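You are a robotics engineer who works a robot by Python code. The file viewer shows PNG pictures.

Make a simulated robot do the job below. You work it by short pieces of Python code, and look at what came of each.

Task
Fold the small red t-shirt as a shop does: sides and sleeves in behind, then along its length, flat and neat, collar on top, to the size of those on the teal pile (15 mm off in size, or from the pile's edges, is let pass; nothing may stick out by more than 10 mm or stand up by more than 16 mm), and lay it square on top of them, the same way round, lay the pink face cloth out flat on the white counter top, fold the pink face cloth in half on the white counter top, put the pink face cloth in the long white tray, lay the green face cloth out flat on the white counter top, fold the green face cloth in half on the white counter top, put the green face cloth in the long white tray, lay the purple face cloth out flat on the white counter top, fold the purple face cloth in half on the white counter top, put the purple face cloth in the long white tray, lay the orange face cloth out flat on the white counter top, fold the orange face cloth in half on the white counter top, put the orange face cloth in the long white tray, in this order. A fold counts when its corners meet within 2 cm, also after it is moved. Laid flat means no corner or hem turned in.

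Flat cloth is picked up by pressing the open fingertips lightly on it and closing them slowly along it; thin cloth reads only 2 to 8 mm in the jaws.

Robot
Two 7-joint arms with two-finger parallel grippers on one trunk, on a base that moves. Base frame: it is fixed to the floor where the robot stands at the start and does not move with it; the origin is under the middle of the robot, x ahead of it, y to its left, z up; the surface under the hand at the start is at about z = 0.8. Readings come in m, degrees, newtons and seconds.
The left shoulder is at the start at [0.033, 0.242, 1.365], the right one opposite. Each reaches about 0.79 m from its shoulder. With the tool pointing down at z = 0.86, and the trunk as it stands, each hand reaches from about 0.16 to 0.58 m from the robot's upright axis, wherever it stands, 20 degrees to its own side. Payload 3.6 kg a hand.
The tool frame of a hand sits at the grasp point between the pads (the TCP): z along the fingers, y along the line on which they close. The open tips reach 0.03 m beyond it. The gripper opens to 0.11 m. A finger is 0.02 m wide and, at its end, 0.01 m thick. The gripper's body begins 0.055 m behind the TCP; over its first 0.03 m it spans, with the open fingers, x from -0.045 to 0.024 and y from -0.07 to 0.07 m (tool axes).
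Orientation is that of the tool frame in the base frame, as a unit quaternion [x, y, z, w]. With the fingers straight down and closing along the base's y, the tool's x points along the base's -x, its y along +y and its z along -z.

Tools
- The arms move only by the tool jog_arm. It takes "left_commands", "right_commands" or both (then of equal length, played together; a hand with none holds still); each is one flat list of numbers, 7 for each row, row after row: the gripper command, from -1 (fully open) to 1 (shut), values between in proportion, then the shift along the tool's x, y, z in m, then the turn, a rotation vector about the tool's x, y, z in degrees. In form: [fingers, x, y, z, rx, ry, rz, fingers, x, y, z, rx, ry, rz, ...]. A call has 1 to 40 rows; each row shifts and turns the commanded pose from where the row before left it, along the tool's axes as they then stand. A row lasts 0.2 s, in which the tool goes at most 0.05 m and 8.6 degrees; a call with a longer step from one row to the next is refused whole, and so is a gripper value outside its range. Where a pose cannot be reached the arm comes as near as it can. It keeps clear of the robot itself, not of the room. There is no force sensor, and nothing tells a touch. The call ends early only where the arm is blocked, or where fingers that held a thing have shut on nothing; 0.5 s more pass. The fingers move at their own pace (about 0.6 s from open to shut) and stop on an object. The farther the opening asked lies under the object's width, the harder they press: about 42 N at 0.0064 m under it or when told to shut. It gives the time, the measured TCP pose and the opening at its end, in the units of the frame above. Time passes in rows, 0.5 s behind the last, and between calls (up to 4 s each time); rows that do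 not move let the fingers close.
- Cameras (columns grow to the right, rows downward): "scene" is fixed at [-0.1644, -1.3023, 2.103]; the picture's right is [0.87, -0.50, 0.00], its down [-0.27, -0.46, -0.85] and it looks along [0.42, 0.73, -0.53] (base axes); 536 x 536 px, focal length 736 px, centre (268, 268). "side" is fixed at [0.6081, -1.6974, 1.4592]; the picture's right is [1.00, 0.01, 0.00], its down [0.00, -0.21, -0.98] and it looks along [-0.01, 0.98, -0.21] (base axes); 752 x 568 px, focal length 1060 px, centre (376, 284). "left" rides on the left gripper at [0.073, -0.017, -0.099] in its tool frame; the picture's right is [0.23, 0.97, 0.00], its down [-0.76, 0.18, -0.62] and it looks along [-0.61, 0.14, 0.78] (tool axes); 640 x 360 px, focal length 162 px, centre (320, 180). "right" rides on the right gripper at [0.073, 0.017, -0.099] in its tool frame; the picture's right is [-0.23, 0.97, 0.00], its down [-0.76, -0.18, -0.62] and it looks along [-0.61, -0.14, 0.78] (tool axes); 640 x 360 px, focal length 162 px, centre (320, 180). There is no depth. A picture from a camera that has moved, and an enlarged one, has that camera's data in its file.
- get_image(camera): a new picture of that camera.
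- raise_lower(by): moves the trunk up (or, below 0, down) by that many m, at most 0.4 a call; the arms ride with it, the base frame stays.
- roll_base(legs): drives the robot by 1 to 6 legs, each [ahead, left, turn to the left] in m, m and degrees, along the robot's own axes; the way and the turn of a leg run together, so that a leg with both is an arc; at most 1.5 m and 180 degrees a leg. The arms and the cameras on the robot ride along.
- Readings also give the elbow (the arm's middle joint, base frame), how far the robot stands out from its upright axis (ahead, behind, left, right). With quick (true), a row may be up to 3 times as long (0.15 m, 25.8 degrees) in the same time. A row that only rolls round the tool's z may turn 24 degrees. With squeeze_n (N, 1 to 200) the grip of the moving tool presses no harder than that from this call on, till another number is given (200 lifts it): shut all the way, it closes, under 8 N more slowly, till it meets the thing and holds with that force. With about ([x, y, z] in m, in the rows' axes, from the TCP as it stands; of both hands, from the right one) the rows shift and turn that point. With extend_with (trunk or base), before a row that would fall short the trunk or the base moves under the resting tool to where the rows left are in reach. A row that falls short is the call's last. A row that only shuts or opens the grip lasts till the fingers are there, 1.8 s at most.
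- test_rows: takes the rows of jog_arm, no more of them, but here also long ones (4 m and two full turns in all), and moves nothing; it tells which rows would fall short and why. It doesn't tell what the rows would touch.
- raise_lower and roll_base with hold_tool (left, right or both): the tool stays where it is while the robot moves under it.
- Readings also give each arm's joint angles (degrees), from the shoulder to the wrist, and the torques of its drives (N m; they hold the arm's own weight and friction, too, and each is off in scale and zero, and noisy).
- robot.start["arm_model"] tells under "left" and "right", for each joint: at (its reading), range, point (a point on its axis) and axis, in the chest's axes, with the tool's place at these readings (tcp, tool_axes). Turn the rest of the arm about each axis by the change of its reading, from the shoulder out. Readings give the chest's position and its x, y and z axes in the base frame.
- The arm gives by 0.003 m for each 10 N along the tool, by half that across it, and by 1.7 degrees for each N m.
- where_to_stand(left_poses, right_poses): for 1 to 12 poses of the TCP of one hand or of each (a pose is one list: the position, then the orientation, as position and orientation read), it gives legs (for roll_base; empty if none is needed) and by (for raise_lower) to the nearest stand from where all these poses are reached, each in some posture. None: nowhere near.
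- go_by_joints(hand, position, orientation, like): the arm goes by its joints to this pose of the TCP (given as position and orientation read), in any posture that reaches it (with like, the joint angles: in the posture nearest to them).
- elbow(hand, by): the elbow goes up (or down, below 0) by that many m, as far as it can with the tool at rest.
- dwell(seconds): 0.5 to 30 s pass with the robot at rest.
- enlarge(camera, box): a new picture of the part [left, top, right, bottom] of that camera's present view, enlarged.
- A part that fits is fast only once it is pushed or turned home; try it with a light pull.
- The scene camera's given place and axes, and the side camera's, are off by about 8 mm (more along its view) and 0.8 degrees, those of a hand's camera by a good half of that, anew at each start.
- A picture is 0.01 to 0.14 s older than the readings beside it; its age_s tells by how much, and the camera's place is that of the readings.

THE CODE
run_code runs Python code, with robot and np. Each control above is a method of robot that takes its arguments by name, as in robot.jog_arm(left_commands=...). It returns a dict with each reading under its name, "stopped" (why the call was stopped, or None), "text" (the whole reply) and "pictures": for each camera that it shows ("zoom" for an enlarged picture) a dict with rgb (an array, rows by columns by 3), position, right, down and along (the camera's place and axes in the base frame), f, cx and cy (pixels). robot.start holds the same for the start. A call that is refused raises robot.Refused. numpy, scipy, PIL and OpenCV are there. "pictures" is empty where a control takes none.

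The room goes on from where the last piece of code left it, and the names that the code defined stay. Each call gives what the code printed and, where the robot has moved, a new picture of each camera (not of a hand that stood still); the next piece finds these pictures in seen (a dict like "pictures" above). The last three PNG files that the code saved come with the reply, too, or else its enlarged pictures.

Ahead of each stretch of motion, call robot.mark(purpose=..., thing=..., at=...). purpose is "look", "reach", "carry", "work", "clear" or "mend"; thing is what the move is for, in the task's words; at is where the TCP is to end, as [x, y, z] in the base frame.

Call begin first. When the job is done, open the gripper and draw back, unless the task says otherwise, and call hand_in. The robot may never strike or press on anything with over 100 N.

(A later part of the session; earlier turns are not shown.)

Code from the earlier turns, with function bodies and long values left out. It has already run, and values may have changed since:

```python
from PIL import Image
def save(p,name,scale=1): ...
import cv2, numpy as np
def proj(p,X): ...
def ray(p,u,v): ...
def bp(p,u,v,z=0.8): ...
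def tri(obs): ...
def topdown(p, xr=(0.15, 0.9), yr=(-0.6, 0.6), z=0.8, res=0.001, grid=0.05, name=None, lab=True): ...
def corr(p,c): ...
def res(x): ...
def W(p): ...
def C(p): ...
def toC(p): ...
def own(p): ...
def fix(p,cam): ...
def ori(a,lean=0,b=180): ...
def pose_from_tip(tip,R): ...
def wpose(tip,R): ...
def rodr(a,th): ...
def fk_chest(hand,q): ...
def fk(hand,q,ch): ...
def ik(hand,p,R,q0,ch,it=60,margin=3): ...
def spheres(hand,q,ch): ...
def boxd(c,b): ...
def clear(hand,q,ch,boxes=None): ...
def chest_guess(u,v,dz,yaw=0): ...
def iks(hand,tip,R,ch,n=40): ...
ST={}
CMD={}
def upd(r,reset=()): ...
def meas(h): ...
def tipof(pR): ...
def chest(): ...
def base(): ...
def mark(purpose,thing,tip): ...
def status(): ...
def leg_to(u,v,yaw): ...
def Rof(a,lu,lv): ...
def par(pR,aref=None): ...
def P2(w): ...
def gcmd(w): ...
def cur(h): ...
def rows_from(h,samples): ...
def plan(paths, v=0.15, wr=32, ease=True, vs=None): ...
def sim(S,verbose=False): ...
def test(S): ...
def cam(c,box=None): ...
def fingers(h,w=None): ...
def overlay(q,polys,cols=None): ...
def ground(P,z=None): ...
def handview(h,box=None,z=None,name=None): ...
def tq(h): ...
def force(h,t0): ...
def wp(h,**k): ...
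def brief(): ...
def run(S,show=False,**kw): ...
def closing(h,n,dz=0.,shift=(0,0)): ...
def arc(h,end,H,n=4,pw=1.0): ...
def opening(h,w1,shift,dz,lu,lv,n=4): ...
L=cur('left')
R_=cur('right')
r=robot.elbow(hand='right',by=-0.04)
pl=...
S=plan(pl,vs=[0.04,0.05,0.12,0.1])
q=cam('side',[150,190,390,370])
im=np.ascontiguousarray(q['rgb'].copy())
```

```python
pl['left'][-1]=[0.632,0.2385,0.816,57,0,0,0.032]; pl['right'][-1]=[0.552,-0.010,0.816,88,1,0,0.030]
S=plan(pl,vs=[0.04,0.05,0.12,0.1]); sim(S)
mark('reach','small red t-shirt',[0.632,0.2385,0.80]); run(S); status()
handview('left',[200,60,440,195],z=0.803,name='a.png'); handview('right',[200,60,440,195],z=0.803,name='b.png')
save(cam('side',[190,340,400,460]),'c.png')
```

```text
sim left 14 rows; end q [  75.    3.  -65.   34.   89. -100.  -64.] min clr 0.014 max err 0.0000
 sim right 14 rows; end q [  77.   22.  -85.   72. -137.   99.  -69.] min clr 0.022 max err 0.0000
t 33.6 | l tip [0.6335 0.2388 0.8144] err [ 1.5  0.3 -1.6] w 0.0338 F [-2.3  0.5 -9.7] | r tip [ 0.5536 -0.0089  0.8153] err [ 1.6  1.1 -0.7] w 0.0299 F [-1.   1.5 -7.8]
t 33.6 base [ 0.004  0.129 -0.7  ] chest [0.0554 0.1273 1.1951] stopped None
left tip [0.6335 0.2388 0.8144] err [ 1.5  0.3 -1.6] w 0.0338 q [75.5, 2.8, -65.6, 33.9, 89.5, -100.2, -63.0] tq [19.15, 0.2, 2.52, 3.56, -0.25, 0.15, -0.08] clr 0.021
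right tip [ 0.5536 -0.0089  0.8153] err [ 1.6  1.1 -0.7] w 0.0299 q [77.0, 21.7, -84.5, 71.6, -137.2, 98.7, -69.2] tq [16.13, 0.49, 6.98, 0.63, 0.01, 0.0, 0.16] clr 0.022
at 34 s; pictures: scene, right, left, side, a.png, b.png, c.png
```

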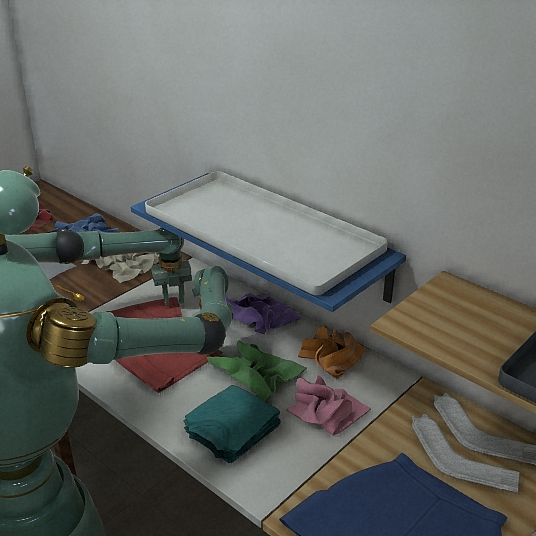

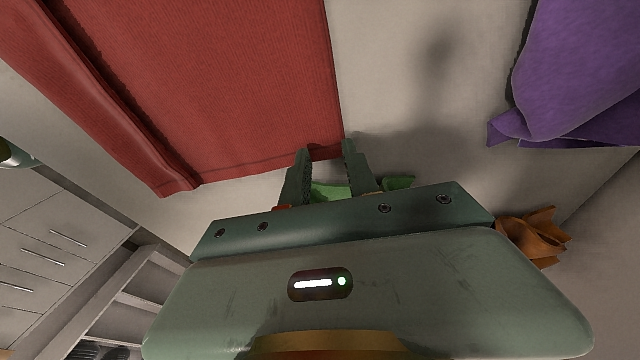

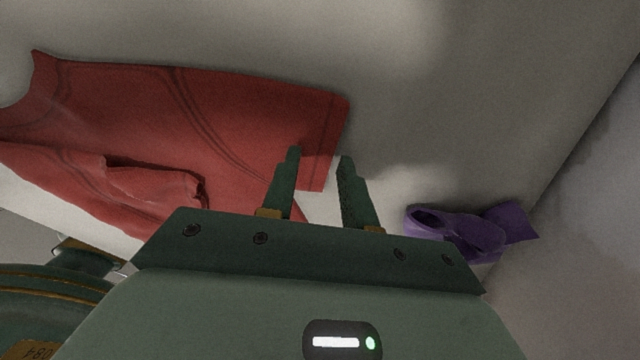

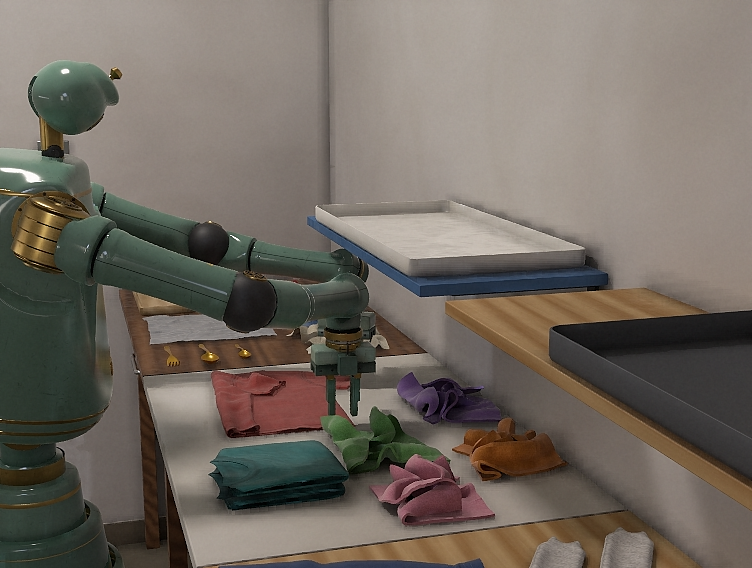

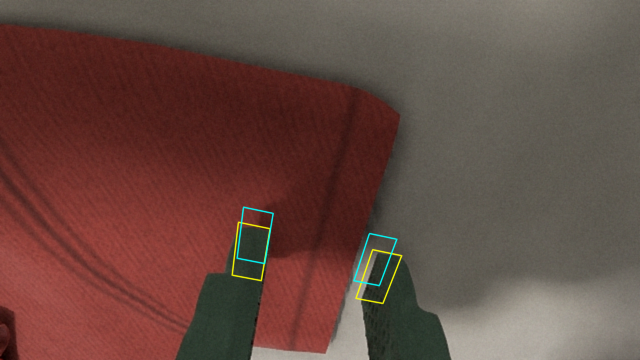

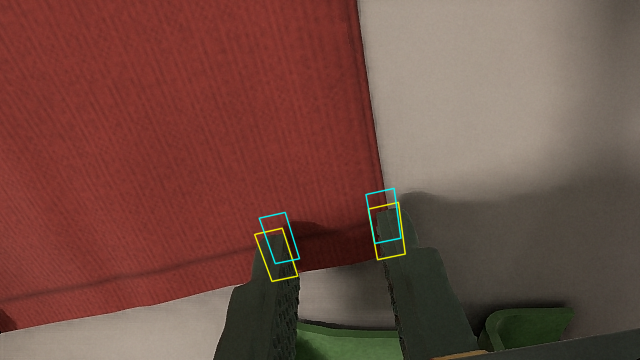

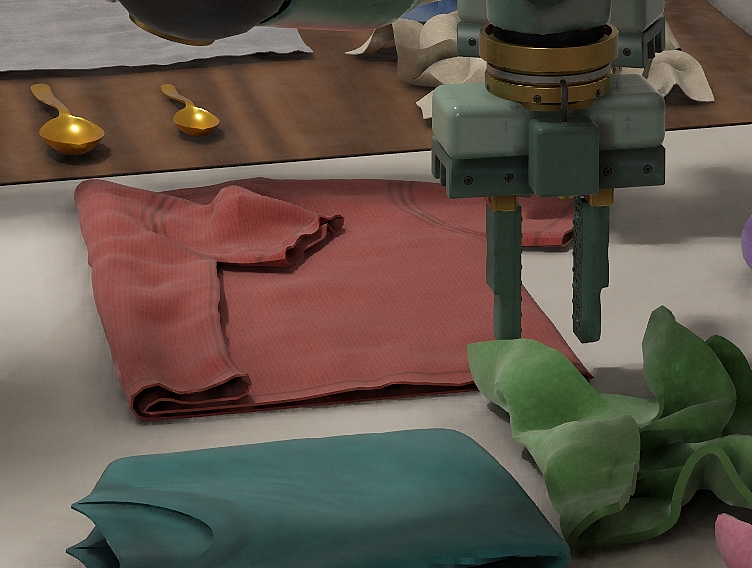

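```python
q=cam('left',[0,40,300,260]); save(q,'a.png'); topdown(q,xr=(0.30,0.70),yr=(0.1,0.42),z=0.806,res=0.0005,grid=0.02,name='b.png')
q=cam('right',[0,0,400,225]); topdown(q,xr=(0.30,0.62),yr=(-0.06,0.2),z=0.806,res=0.0005,grid=0.02,name='c.png')
```

```text
at 34 s; pictures: a.png, b.png, c.png
```

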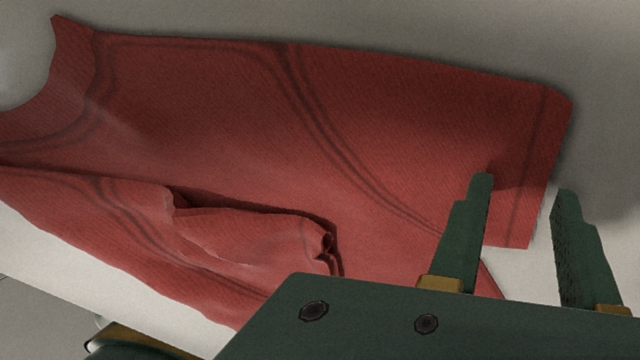

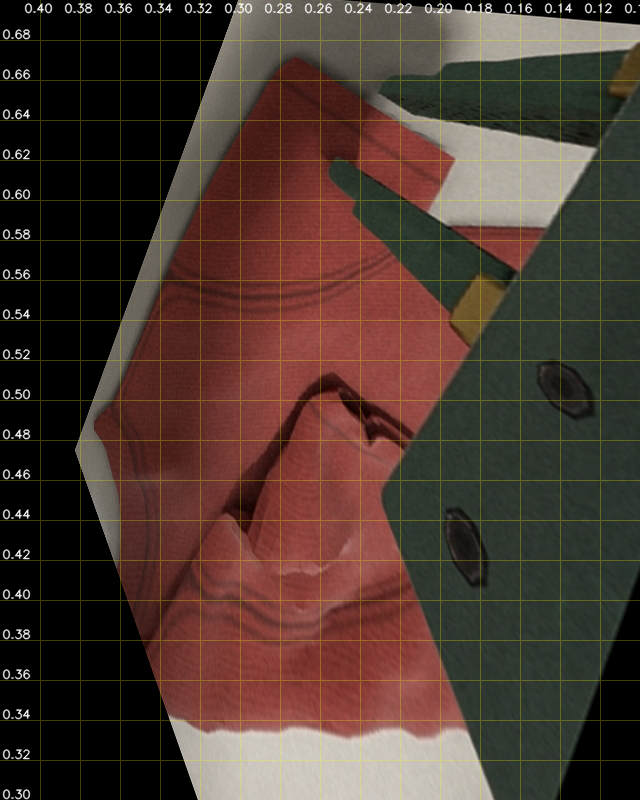

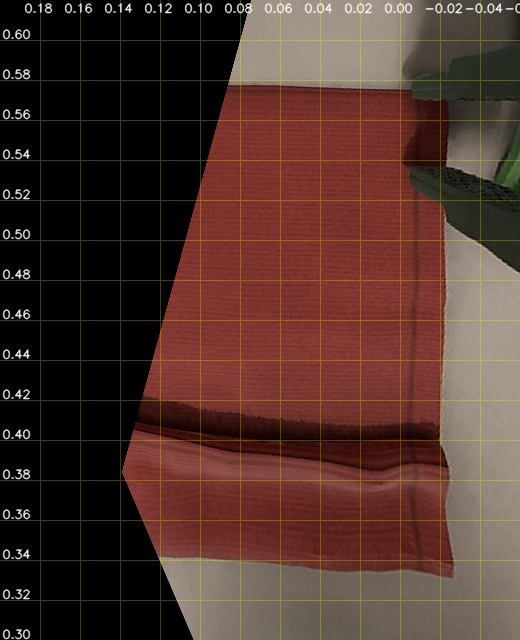

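```python
save(cam('side',[200,355,320,445]),'a.png'); save(cam('scene',[95,285,205,395]),'b.png')
```

```text
at 34 s; pictures: a.png, b.png
```

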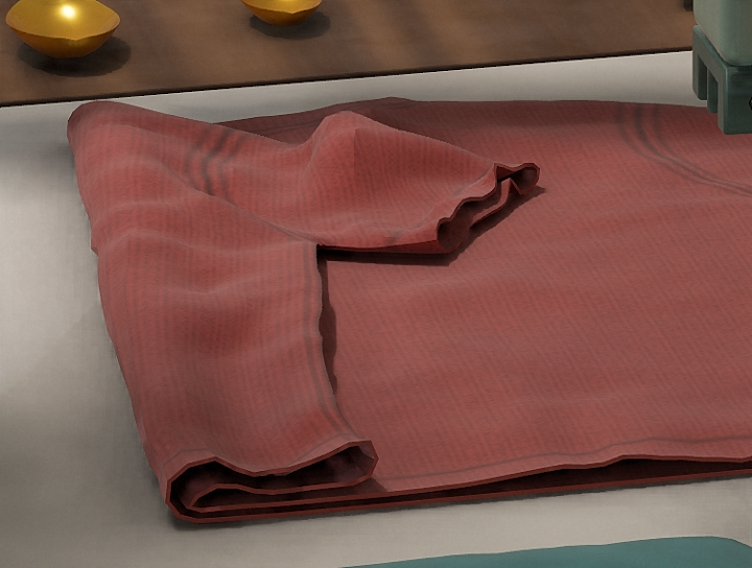

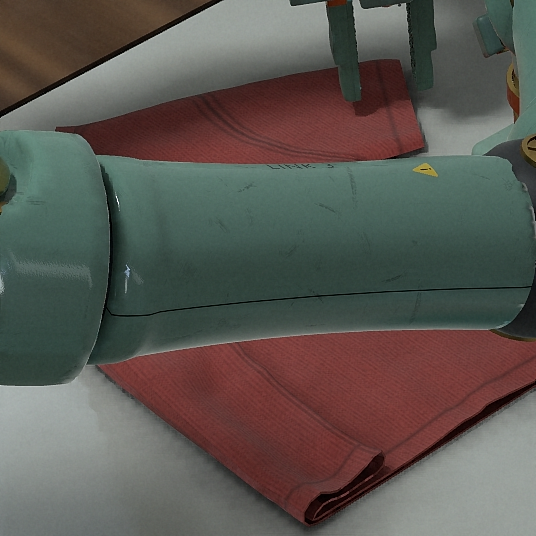

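```python
qs=cam('side',[200,355,320,445]); ql=cam('left',[0,40,300,260]); qr=cam('right',[0,0,400,225]); qc=cam('scene',[95,285,205,395])
print('tip',tri([(qs,539,168),(ql,325,236)]))
for z in (0.81,0.82,0.83): print(z,'peak side',bp(qs,348,113,z),'left',bp(ql,200,257,z),bp(ql,180,225,z),bp(ql,235,268,z))
for z in (0.805,0.81,0.815): print(z,'shoulder fold',bp(qs,72,122,z),'armpit',bp(qs,317,246,z),'hem fold',bp(qs,166,500,z),bp(qc,304,515,z),'E',bp(qs,440,245,z))
print(tri([(qs,166,500),(qc,304,513)]),tri([(qs,376,455),(qc,383,458)]))
save(cam('left',[40,130,220,230]),'a.png')
```

```text
tip (array([0.5039, 0.2499, 0.8078]), [np.float64(0.0008), np.float64(0.0008)])
0.81 peak side [0.4541 0.3199 0.81  ] left [0.4116 0.2654 0.81  ] [0.4287 0.2882 0.81  ] [0.4234 0.2497 0.81  ]
0.82 peak side [0.4484 0.2871 0.82  ] left [0.4308 0.2688 0.82  ] [0.4466 0.2899 0.82  ] [0.4417 0.2543 0.82  ]
0.83 peak side [0.4427 0.2544 0.83  ] left [0.45   0.2722 0.83  ] [0.4645 0.2915 0.83  ] [0.46   0.2589 0.83  ]
0.805 shoulder fold [0.3662 0.3525 0.805 ] armpit [0.4216 0.1958 0.805 ] hem fold [ 0.3402 -0.0211  0.805 ] [ 0.3443 -0.0165  0.805 ] E [0.4591 0.1857 0.805 ]
0.81 shoulder fold [0.364 0.336 0.81 ] armpit [0.419  0.1805 0.81  ] hem fold [ 0.3383 -0.0347  0.81  ] [ 0.3409 -0.021   0.81  ] E [0.4562 0.1705 0.81  ]
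0.815 shoulder fold [0.3619 0.3195 0.815 ] armpit [0.4164 0.1652 0.815 ] hem fold [ 0.3363 -0.0483  0.815 ] [ 0.3375 -0.0255  0.815 ] E [0.4533 0.1552 0.815 ]
(array([ 0.3426, -0.0169,  0.805 ]), [np.float64(0.0023), np.float64(0.0023)]) (array([ 0.4004, -0.0176,  0.8104]), [np.float64(0.0007), np.float64(0.0007)])
at 34 s; pictures: a.png
```

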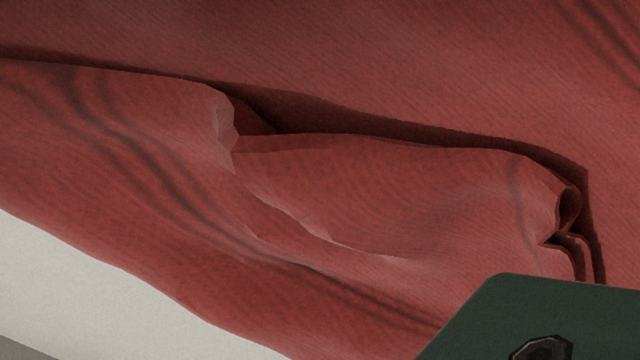

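```python
T0={h:tq(h) for h in ('left','right')}
run(plan({'left':[wp('left',d=[-0.001,0.001,0],z=0.8015,lu=1.5,lv=-1)],'right':[wp('right',u=0.5575,v=-0.012,z=0.8,lu=3)]},v=0.04))
handview('left',[240,90,400,180],z=0.801,name='a.png'); handview('right',[240,90,400,180],z=0.801,name='b.png');
```

```text
t 34.9 | l tip [0.6324 0.2399 0.7999] err [ 1.4  0.4 -1.6] w 0.0306 F [ 0.3 -0.8 -0.6] | r tip [ 0.5587 -0.0117  0.7985] err [ 1.2  0.3 -1.5] w 0.0299 F [-0.1 -0.7  0.4]
at 35 s; pictures: scene, right, left, side, a.png, b.png
```

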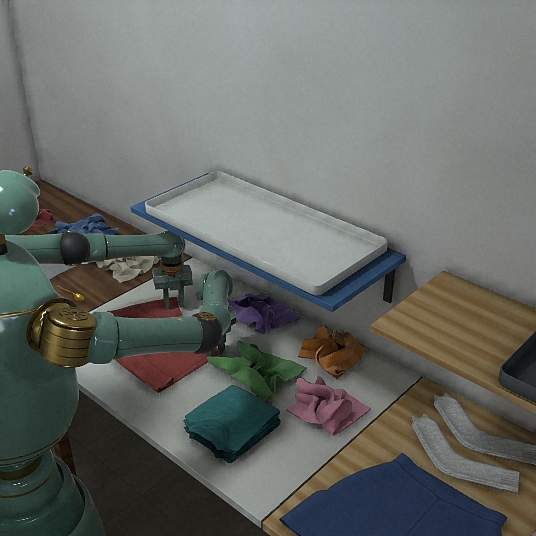

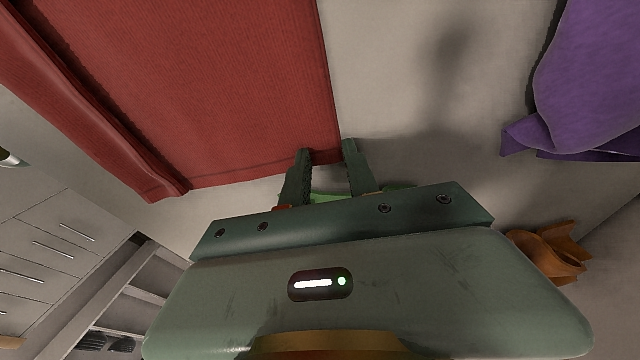

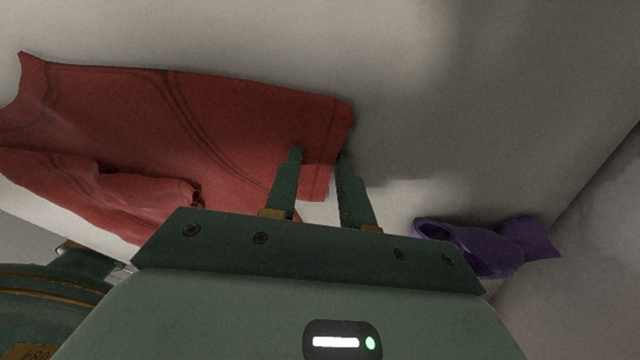

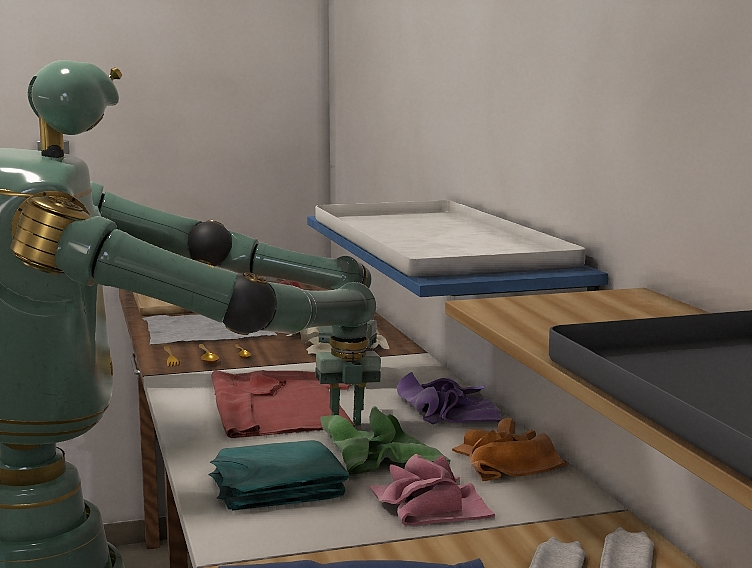

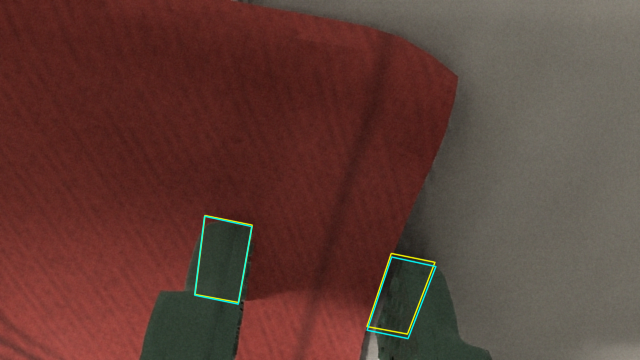

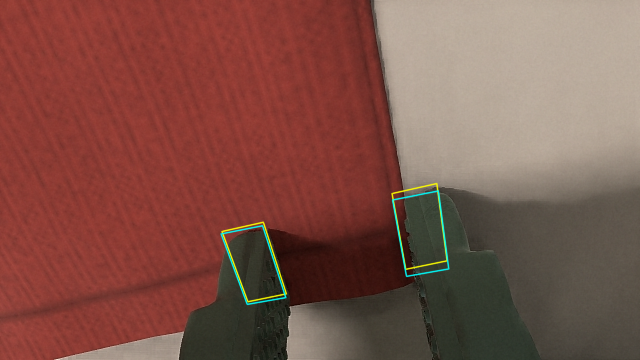

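```python
def ez(h): return (tipof(meas(h))-tipof(CMD[h]))[2]
def touch(hands,free,want=0.0018,step=0.003,maxd=0.012):
    z0={h:cur(h)[2] for h in hands}
    for i in range(6):
        need={h:(step if ez(h)-free[h]<0.0005 else want-(ez(h)-free[h])) for h in hands}
        need={h:d for h,d in need.items() if d>0.0007 and z0[h]-cur(h)[2]+d<maxd}
        if not need: break
        run({h:np.array([wp(h,d=[0,0,-d])]) for h,d in need.items()})
touch(['left','right'],{'left':-0.0016,'right':-0.0015})
mark('work','small red t-shirt',cur('left')[:3])
nf=np.array([0.841,-0.54])
run({'left':closing('left',4,-0.0003,-nf*0.012),'right':closing('right',4,-0.0005,(-0.012,0))})
save(cam('left',[200,60,440,195]),'a.png'); save(cam('right',[200,60,440,195]),'b.png'); save(cam('side',[280,350,400,440]),'c.png')
```

```text
t 35.5 | l tip [0.6322 0.2399 0.7989] err [1.2 0.4 0.4] w 0.0306 F [-0.2 -0.5  2. ] | r tip [ 0.5591 -0.0117  0.7981] err [1.6 0.3 1.1] w 0.0299 F [-1.2 -1.5  5.3]
t 37.1 | l tip [0.623  0.2457 0.7993] err [ 2.1 -0.3  1.1] w 0.0040 F [ 1.9 -0.9  5.3] | r tip [ 0.5483 -0.0109  0.7982] err [2.8 1.1 1.7] w 0.0040 F [ 0.7 -0.6  7.2]
at 37 s; pictures: scene, right, left, side, a.png, b.png, c.png
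```

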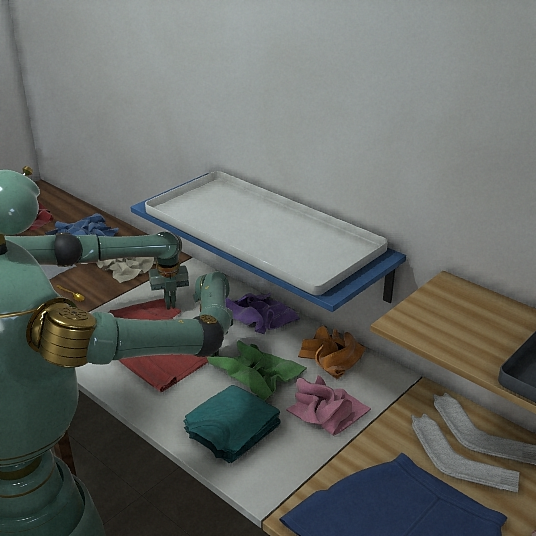

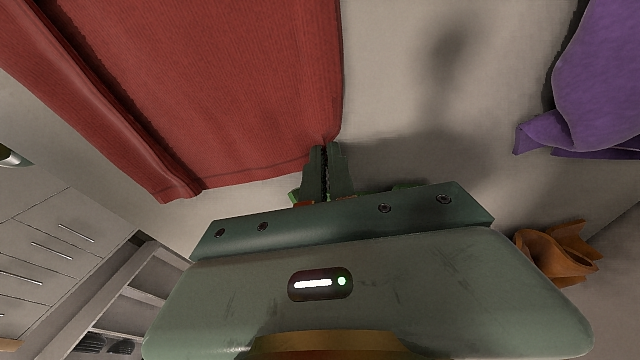

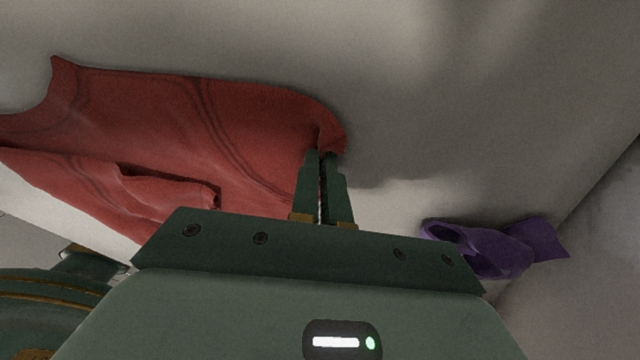

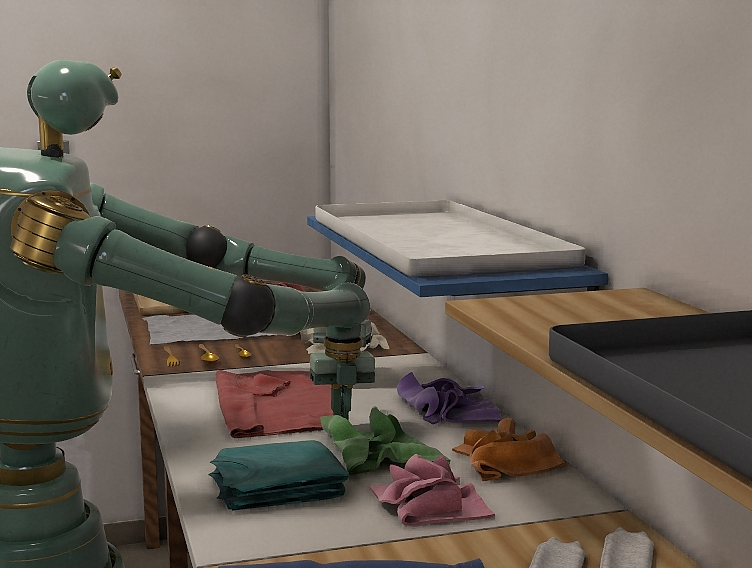

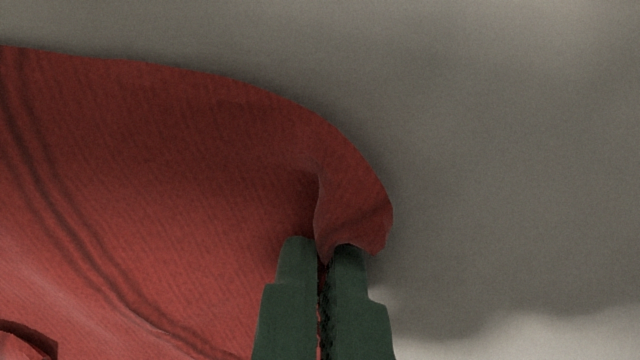

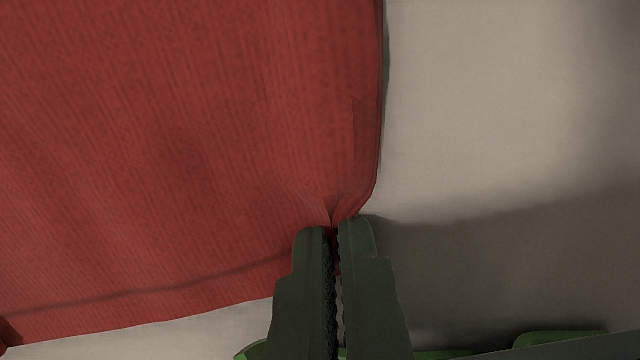

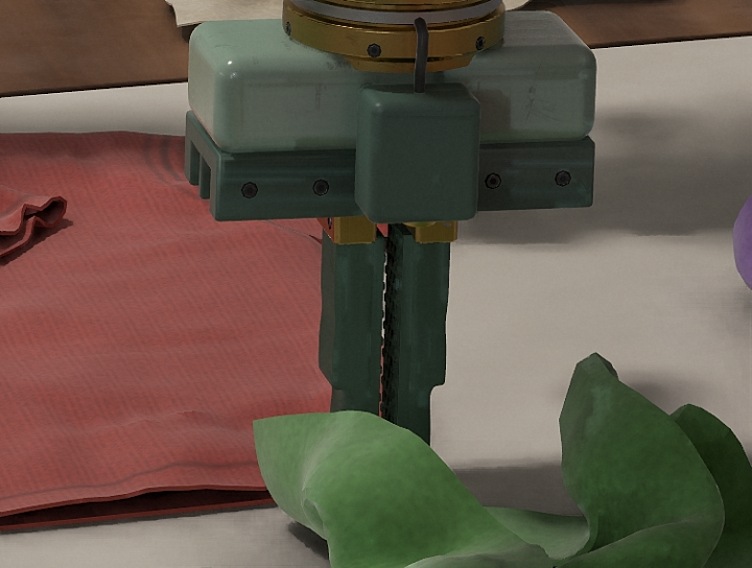

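```python
q=cam('left',[0,20,380,234]); topdown(q,xr=(0.30,0.70),yr=(0.1,0.42),z=0.803,res=0.0005,grid=0.02,name='b.png')
q=cam('right',[0,0,400,225]); topdown(q,xr=(0.30,0.62),yr=(-0.06,0.2),z=0.803,res=0.0005,grid=0.02,name='c.png')
qs=cam('side',[200,355,320,445]); save(qs,'a.png')
```

```text
at 37 s; pictures: b.png, c.png, a.png
```

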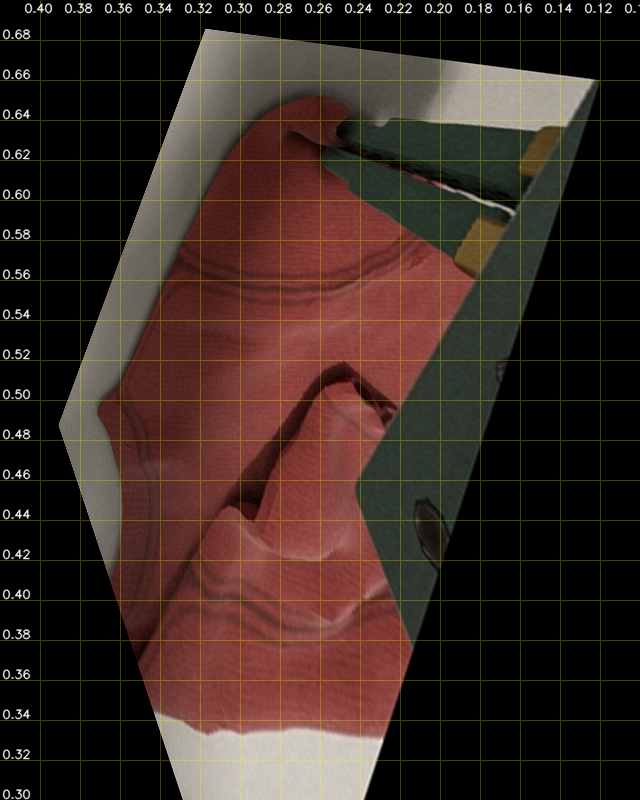

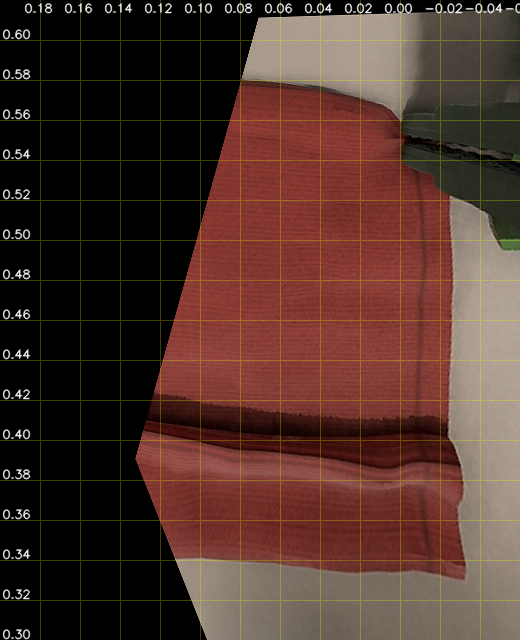

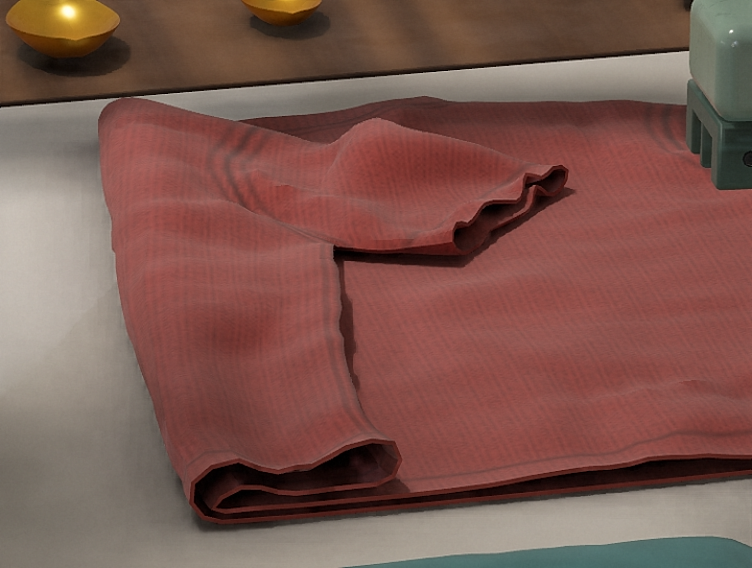

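```python
pl={'left':[[0.617,0.246,0.830,62,-13,0,0],[0.595,0.247,0.864,72,-27,-2,0],[0.527,0.250,0.893,89,-34,-7,0],[0.459,0.253,0.876,106,-35,-13,0],[0.431,0.254,0.824,118,-33,-18,0]],
    'right':[[0.545,-0.012,0.808,88,-5,0,0],[0.539,-0.012,0.821,88,-15,0,0],[0.522,-0.011,0.831,88,-26,0,0],[0.503,-0.010,0.828,88,-34,0,0],[0.494,-0.010,0.818,88,-38,0,0]]}
S=plan(pl,v=0.09,wr=28); sim(S); r=test(S)
assert 'every row' in r['text']
mark('work','small red t-shirt',S['left'][-1][:3]); run(S); status()
save(cam('side',[200,345,340,450]),'c.png')
q=cam('left',[100,0,580,270]); save(q,'a.png')
q=cam('right',[100,0,580,270]); save(q,'b.png')
```

```text
sim left 19 rows; end q [  46.   25.  -77.  119.   66. -147.   71.] min clr 0.011 max err 0.0000
 sim right 19 rows; end q [ 110.   12. -146.  114. -163.   65.   27.] min clr 0.039 max err 0.0169
 test: right hand would fall short: row 17, 18 (row 17: joint 3, 5 at its end (1 is at the shoulder); short by 0.006 m and 2.0 degrees; another posture of the arm reaches the last pose; with extend_with the robot looks for a place from which the rows are in reach)
Traceback (most recent call last):
  File "code32", line 5, in <module>
    assert 'every row' in r['text']
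           ^^^^^^^^^^^^^^^^^^^^^^^^
AssertionError
at 37 s; pictures: scene, side
```

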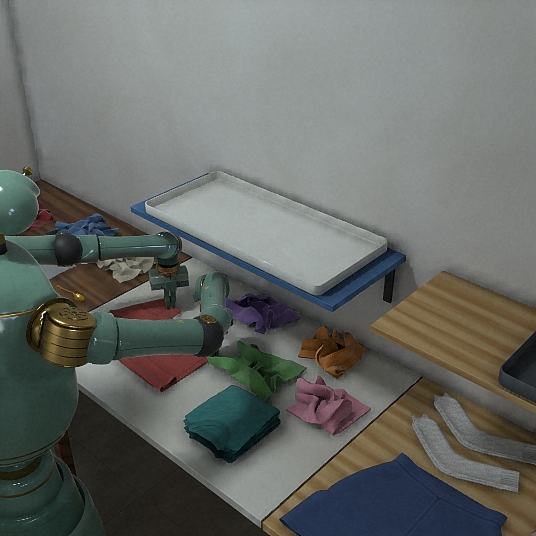

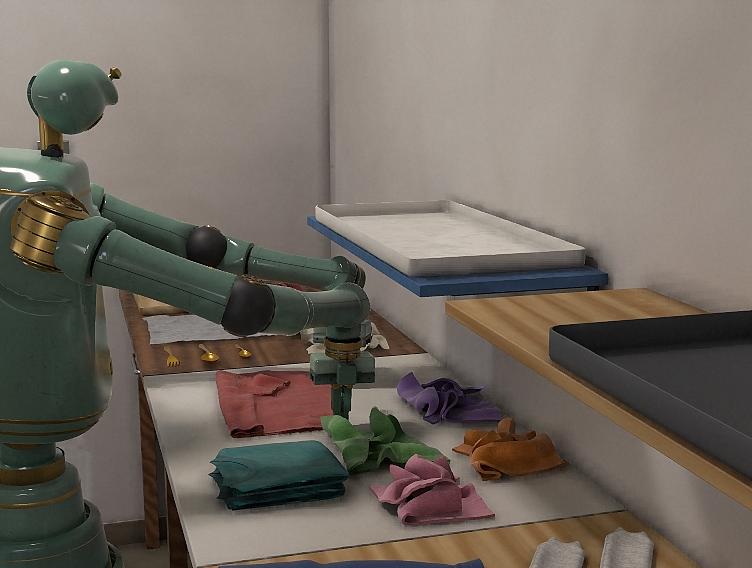

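```python
pl['right']=[[0.545,-0.012,0.808,88,-3,0,0],[0.539,-0.012,0.821,88,-10,0,0],[0.522,-0.011,0.831,88,-17,0,0],[0.503,-0.010,0.828,88,-22,0,0],[0.494,-0.010,0.818,88,-24,0,0]]
pl['left'][0][4]=-15; pl['left'][1][4]=-29
S=plan(pl,v=0.09,wr=28); sim(S); r=test(S)
assert 'every row' in r['text']
mark('work','small red t-shirt',S['left'][-1][:3]); run(S); status()
save(cam('side',[200,345,340,450]),'c.png')
q=cam('left',[100,0,580,270]); save(q,'a.png')
q=cam('right',[100,0,580,270]); save(q,'b.png')
```

```text
sim left 19 rows; end q [  45.   25.  -76.  119.   65. -148.   70.] min clr 0.015 max err 0.0000
 sim right 19 rows; end q [  78.   36.  -99.  110. -163.   87.  -29.] min clr 0.037 max err 0.0000
 test: every row is in reach
t 41.4 | l tip [0.4322 0.2533 0.8221] err [ 1.2 -0.7 -1.9] w 0.0036 F [15.7 -7.5 -1.4] | r tip [ 0.4948 -0.0095  0.8165] err [ 0.8  0.5 -1.5] w 0.0036 F [-1.7 -1.9  5.1]
t 41.4 base [ 0.004  0.129 -0.7  ] chest [0.0552 0.1272 1.1954] stopped None
left tip [0.4322 0.2533 0.8221] err [ 1.2 -0.7 -1.9] w 0.0036 q [44.0, 24.6, -74.7, 118.9, 63.9, -147.5, 69.2] tq [10.67, 1.56, 3.49, 4.33, -0.81, -0.24, -0.05] clr 0.206
right tip [ 0.4948 -0.0095  0.8165] err [ 0.8  0.5 -1.5] w 0.0036 q [80.4, 35.0, -102.2, 110.0, -161.1, 84.9, -26.6] tq [13.37, 0.38, 7.58, 0.3, -0.34, -0.04, 0.11] clr 0.132
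at 42 s; pictures: scene, right, left, side, c.png, a.png, b.png
```

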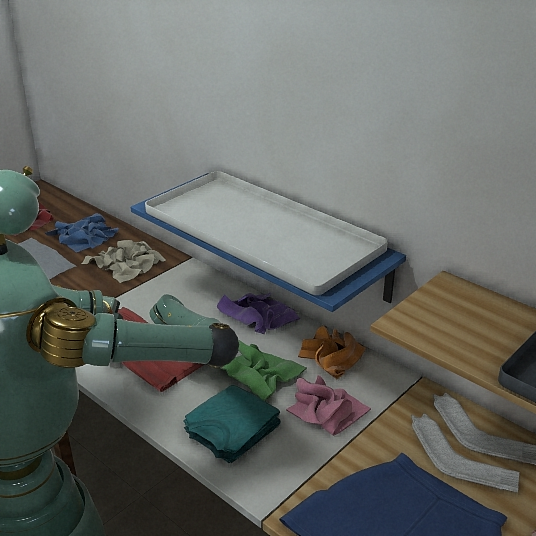

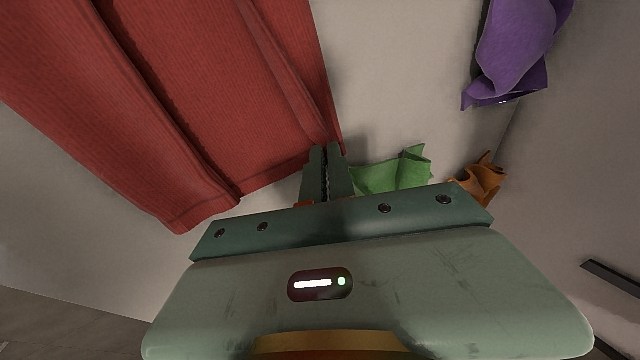

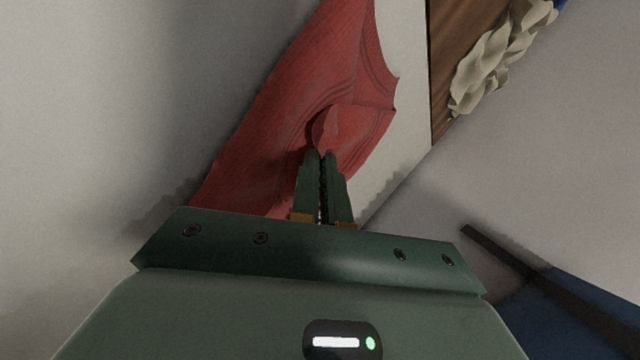

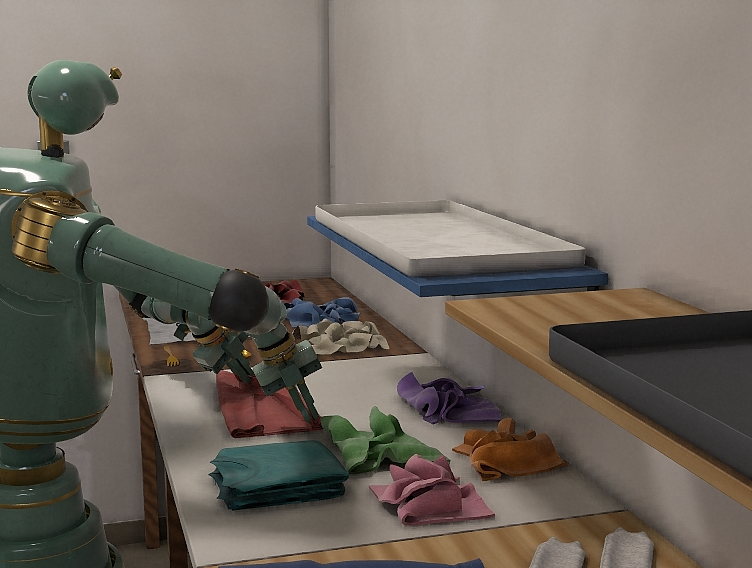

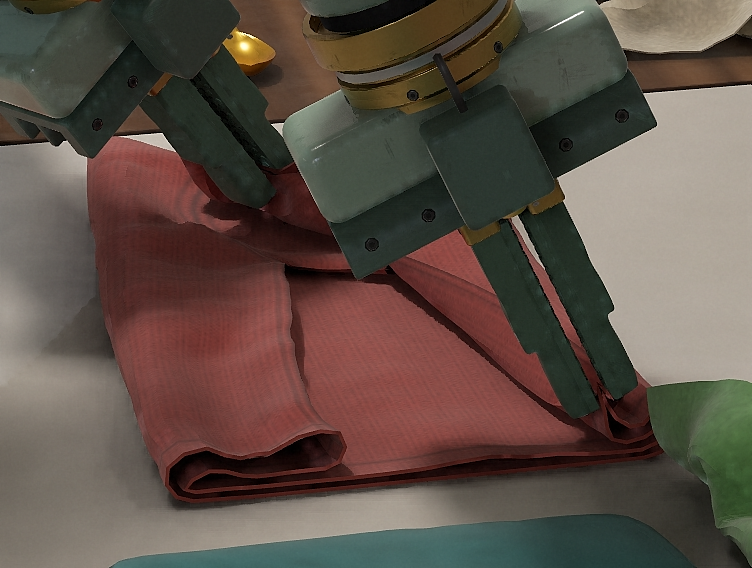

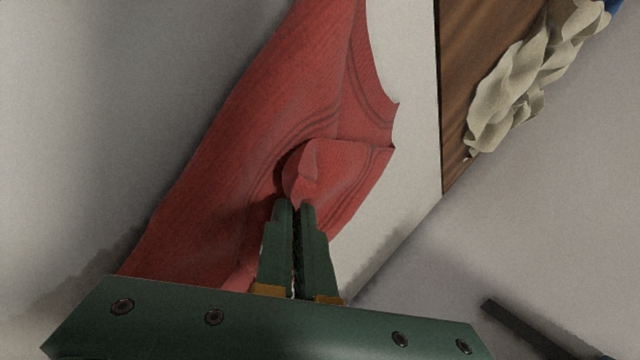

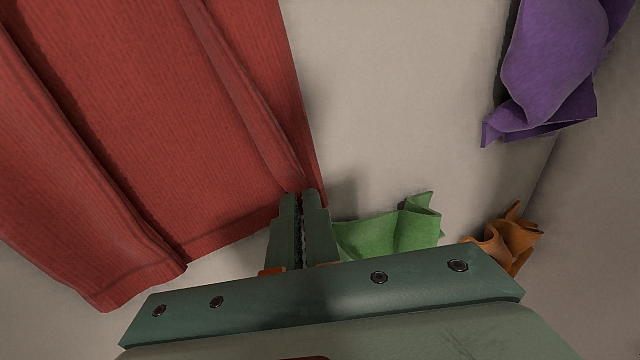

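```python
topdown(cam('left',[160,0,480,230]),xr=(0.32,0.60),yr=(0.05,0.42),z=0.807,res=0.0005,grid=0.02,name='a.png')
topdown(cam('right',[0,0,440,250]),xr=(0.32,0.60),yr=(-0.06,0.25),z=0.806,res=0.0005,grid=0.02,name='b.png')
q=cam('side',[200,345,340,450]); print(bp(q,168,480,0.805),bp(q,660,442,0.805))
```

```text
[ 0.3487 -0.0211  0.805 ] [ 0.513  -0.0318  0.805 ]
at 42 s; pictures: a.png, b.png
```

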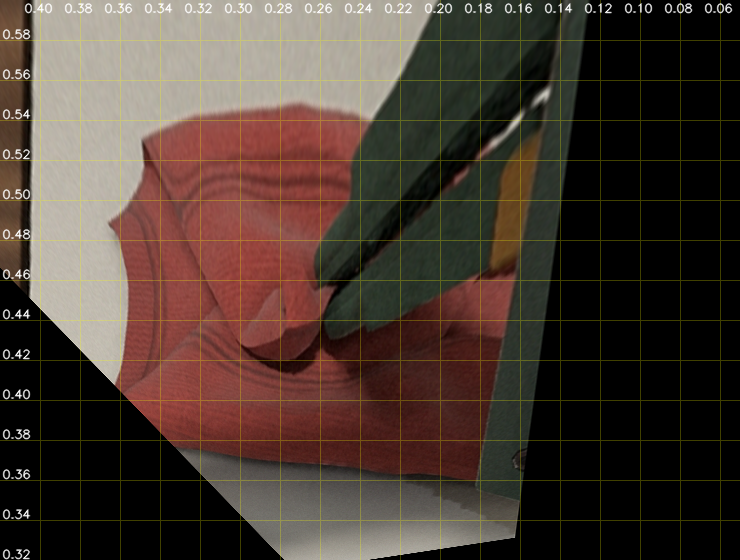

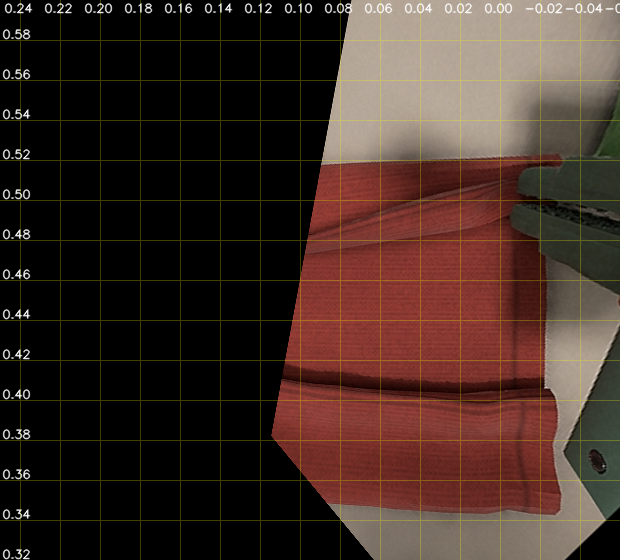

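```python
mf=np.array([-0.879,-0.476])
mark('clear','small red t-shirt',cur('left')[:3]+[-0.016,-0.009,0])
S={'left':opening('left',0.04,mf*0.018,0.001,-10,-5,n=5),'right':opening('right',0.04,(-0.018,0),0.001,-7,0,n=5)}
run(S)
save(cam('side',[200,345,340,450]),'c.png'); save(cam('left',[160,20,480,200]),'a.png'); save(cam('right',[160,20,480,200]),'b.png')
```

```text
t 43.1 | l tip [0.417  0.2442 0.8238] err [ 1.8 -1.2 -1.2] w 0.0396 F [13.  -7.7 -0.3] | r tip [ 0.4773 -0.0094  0.8182] err [ 1.3  0.6 -0.8] w 0.0396 F [-1.2 -1.5  3.9]
at 43 s; pictures: scene, right, left, side, c.png, a.png, b.png
```

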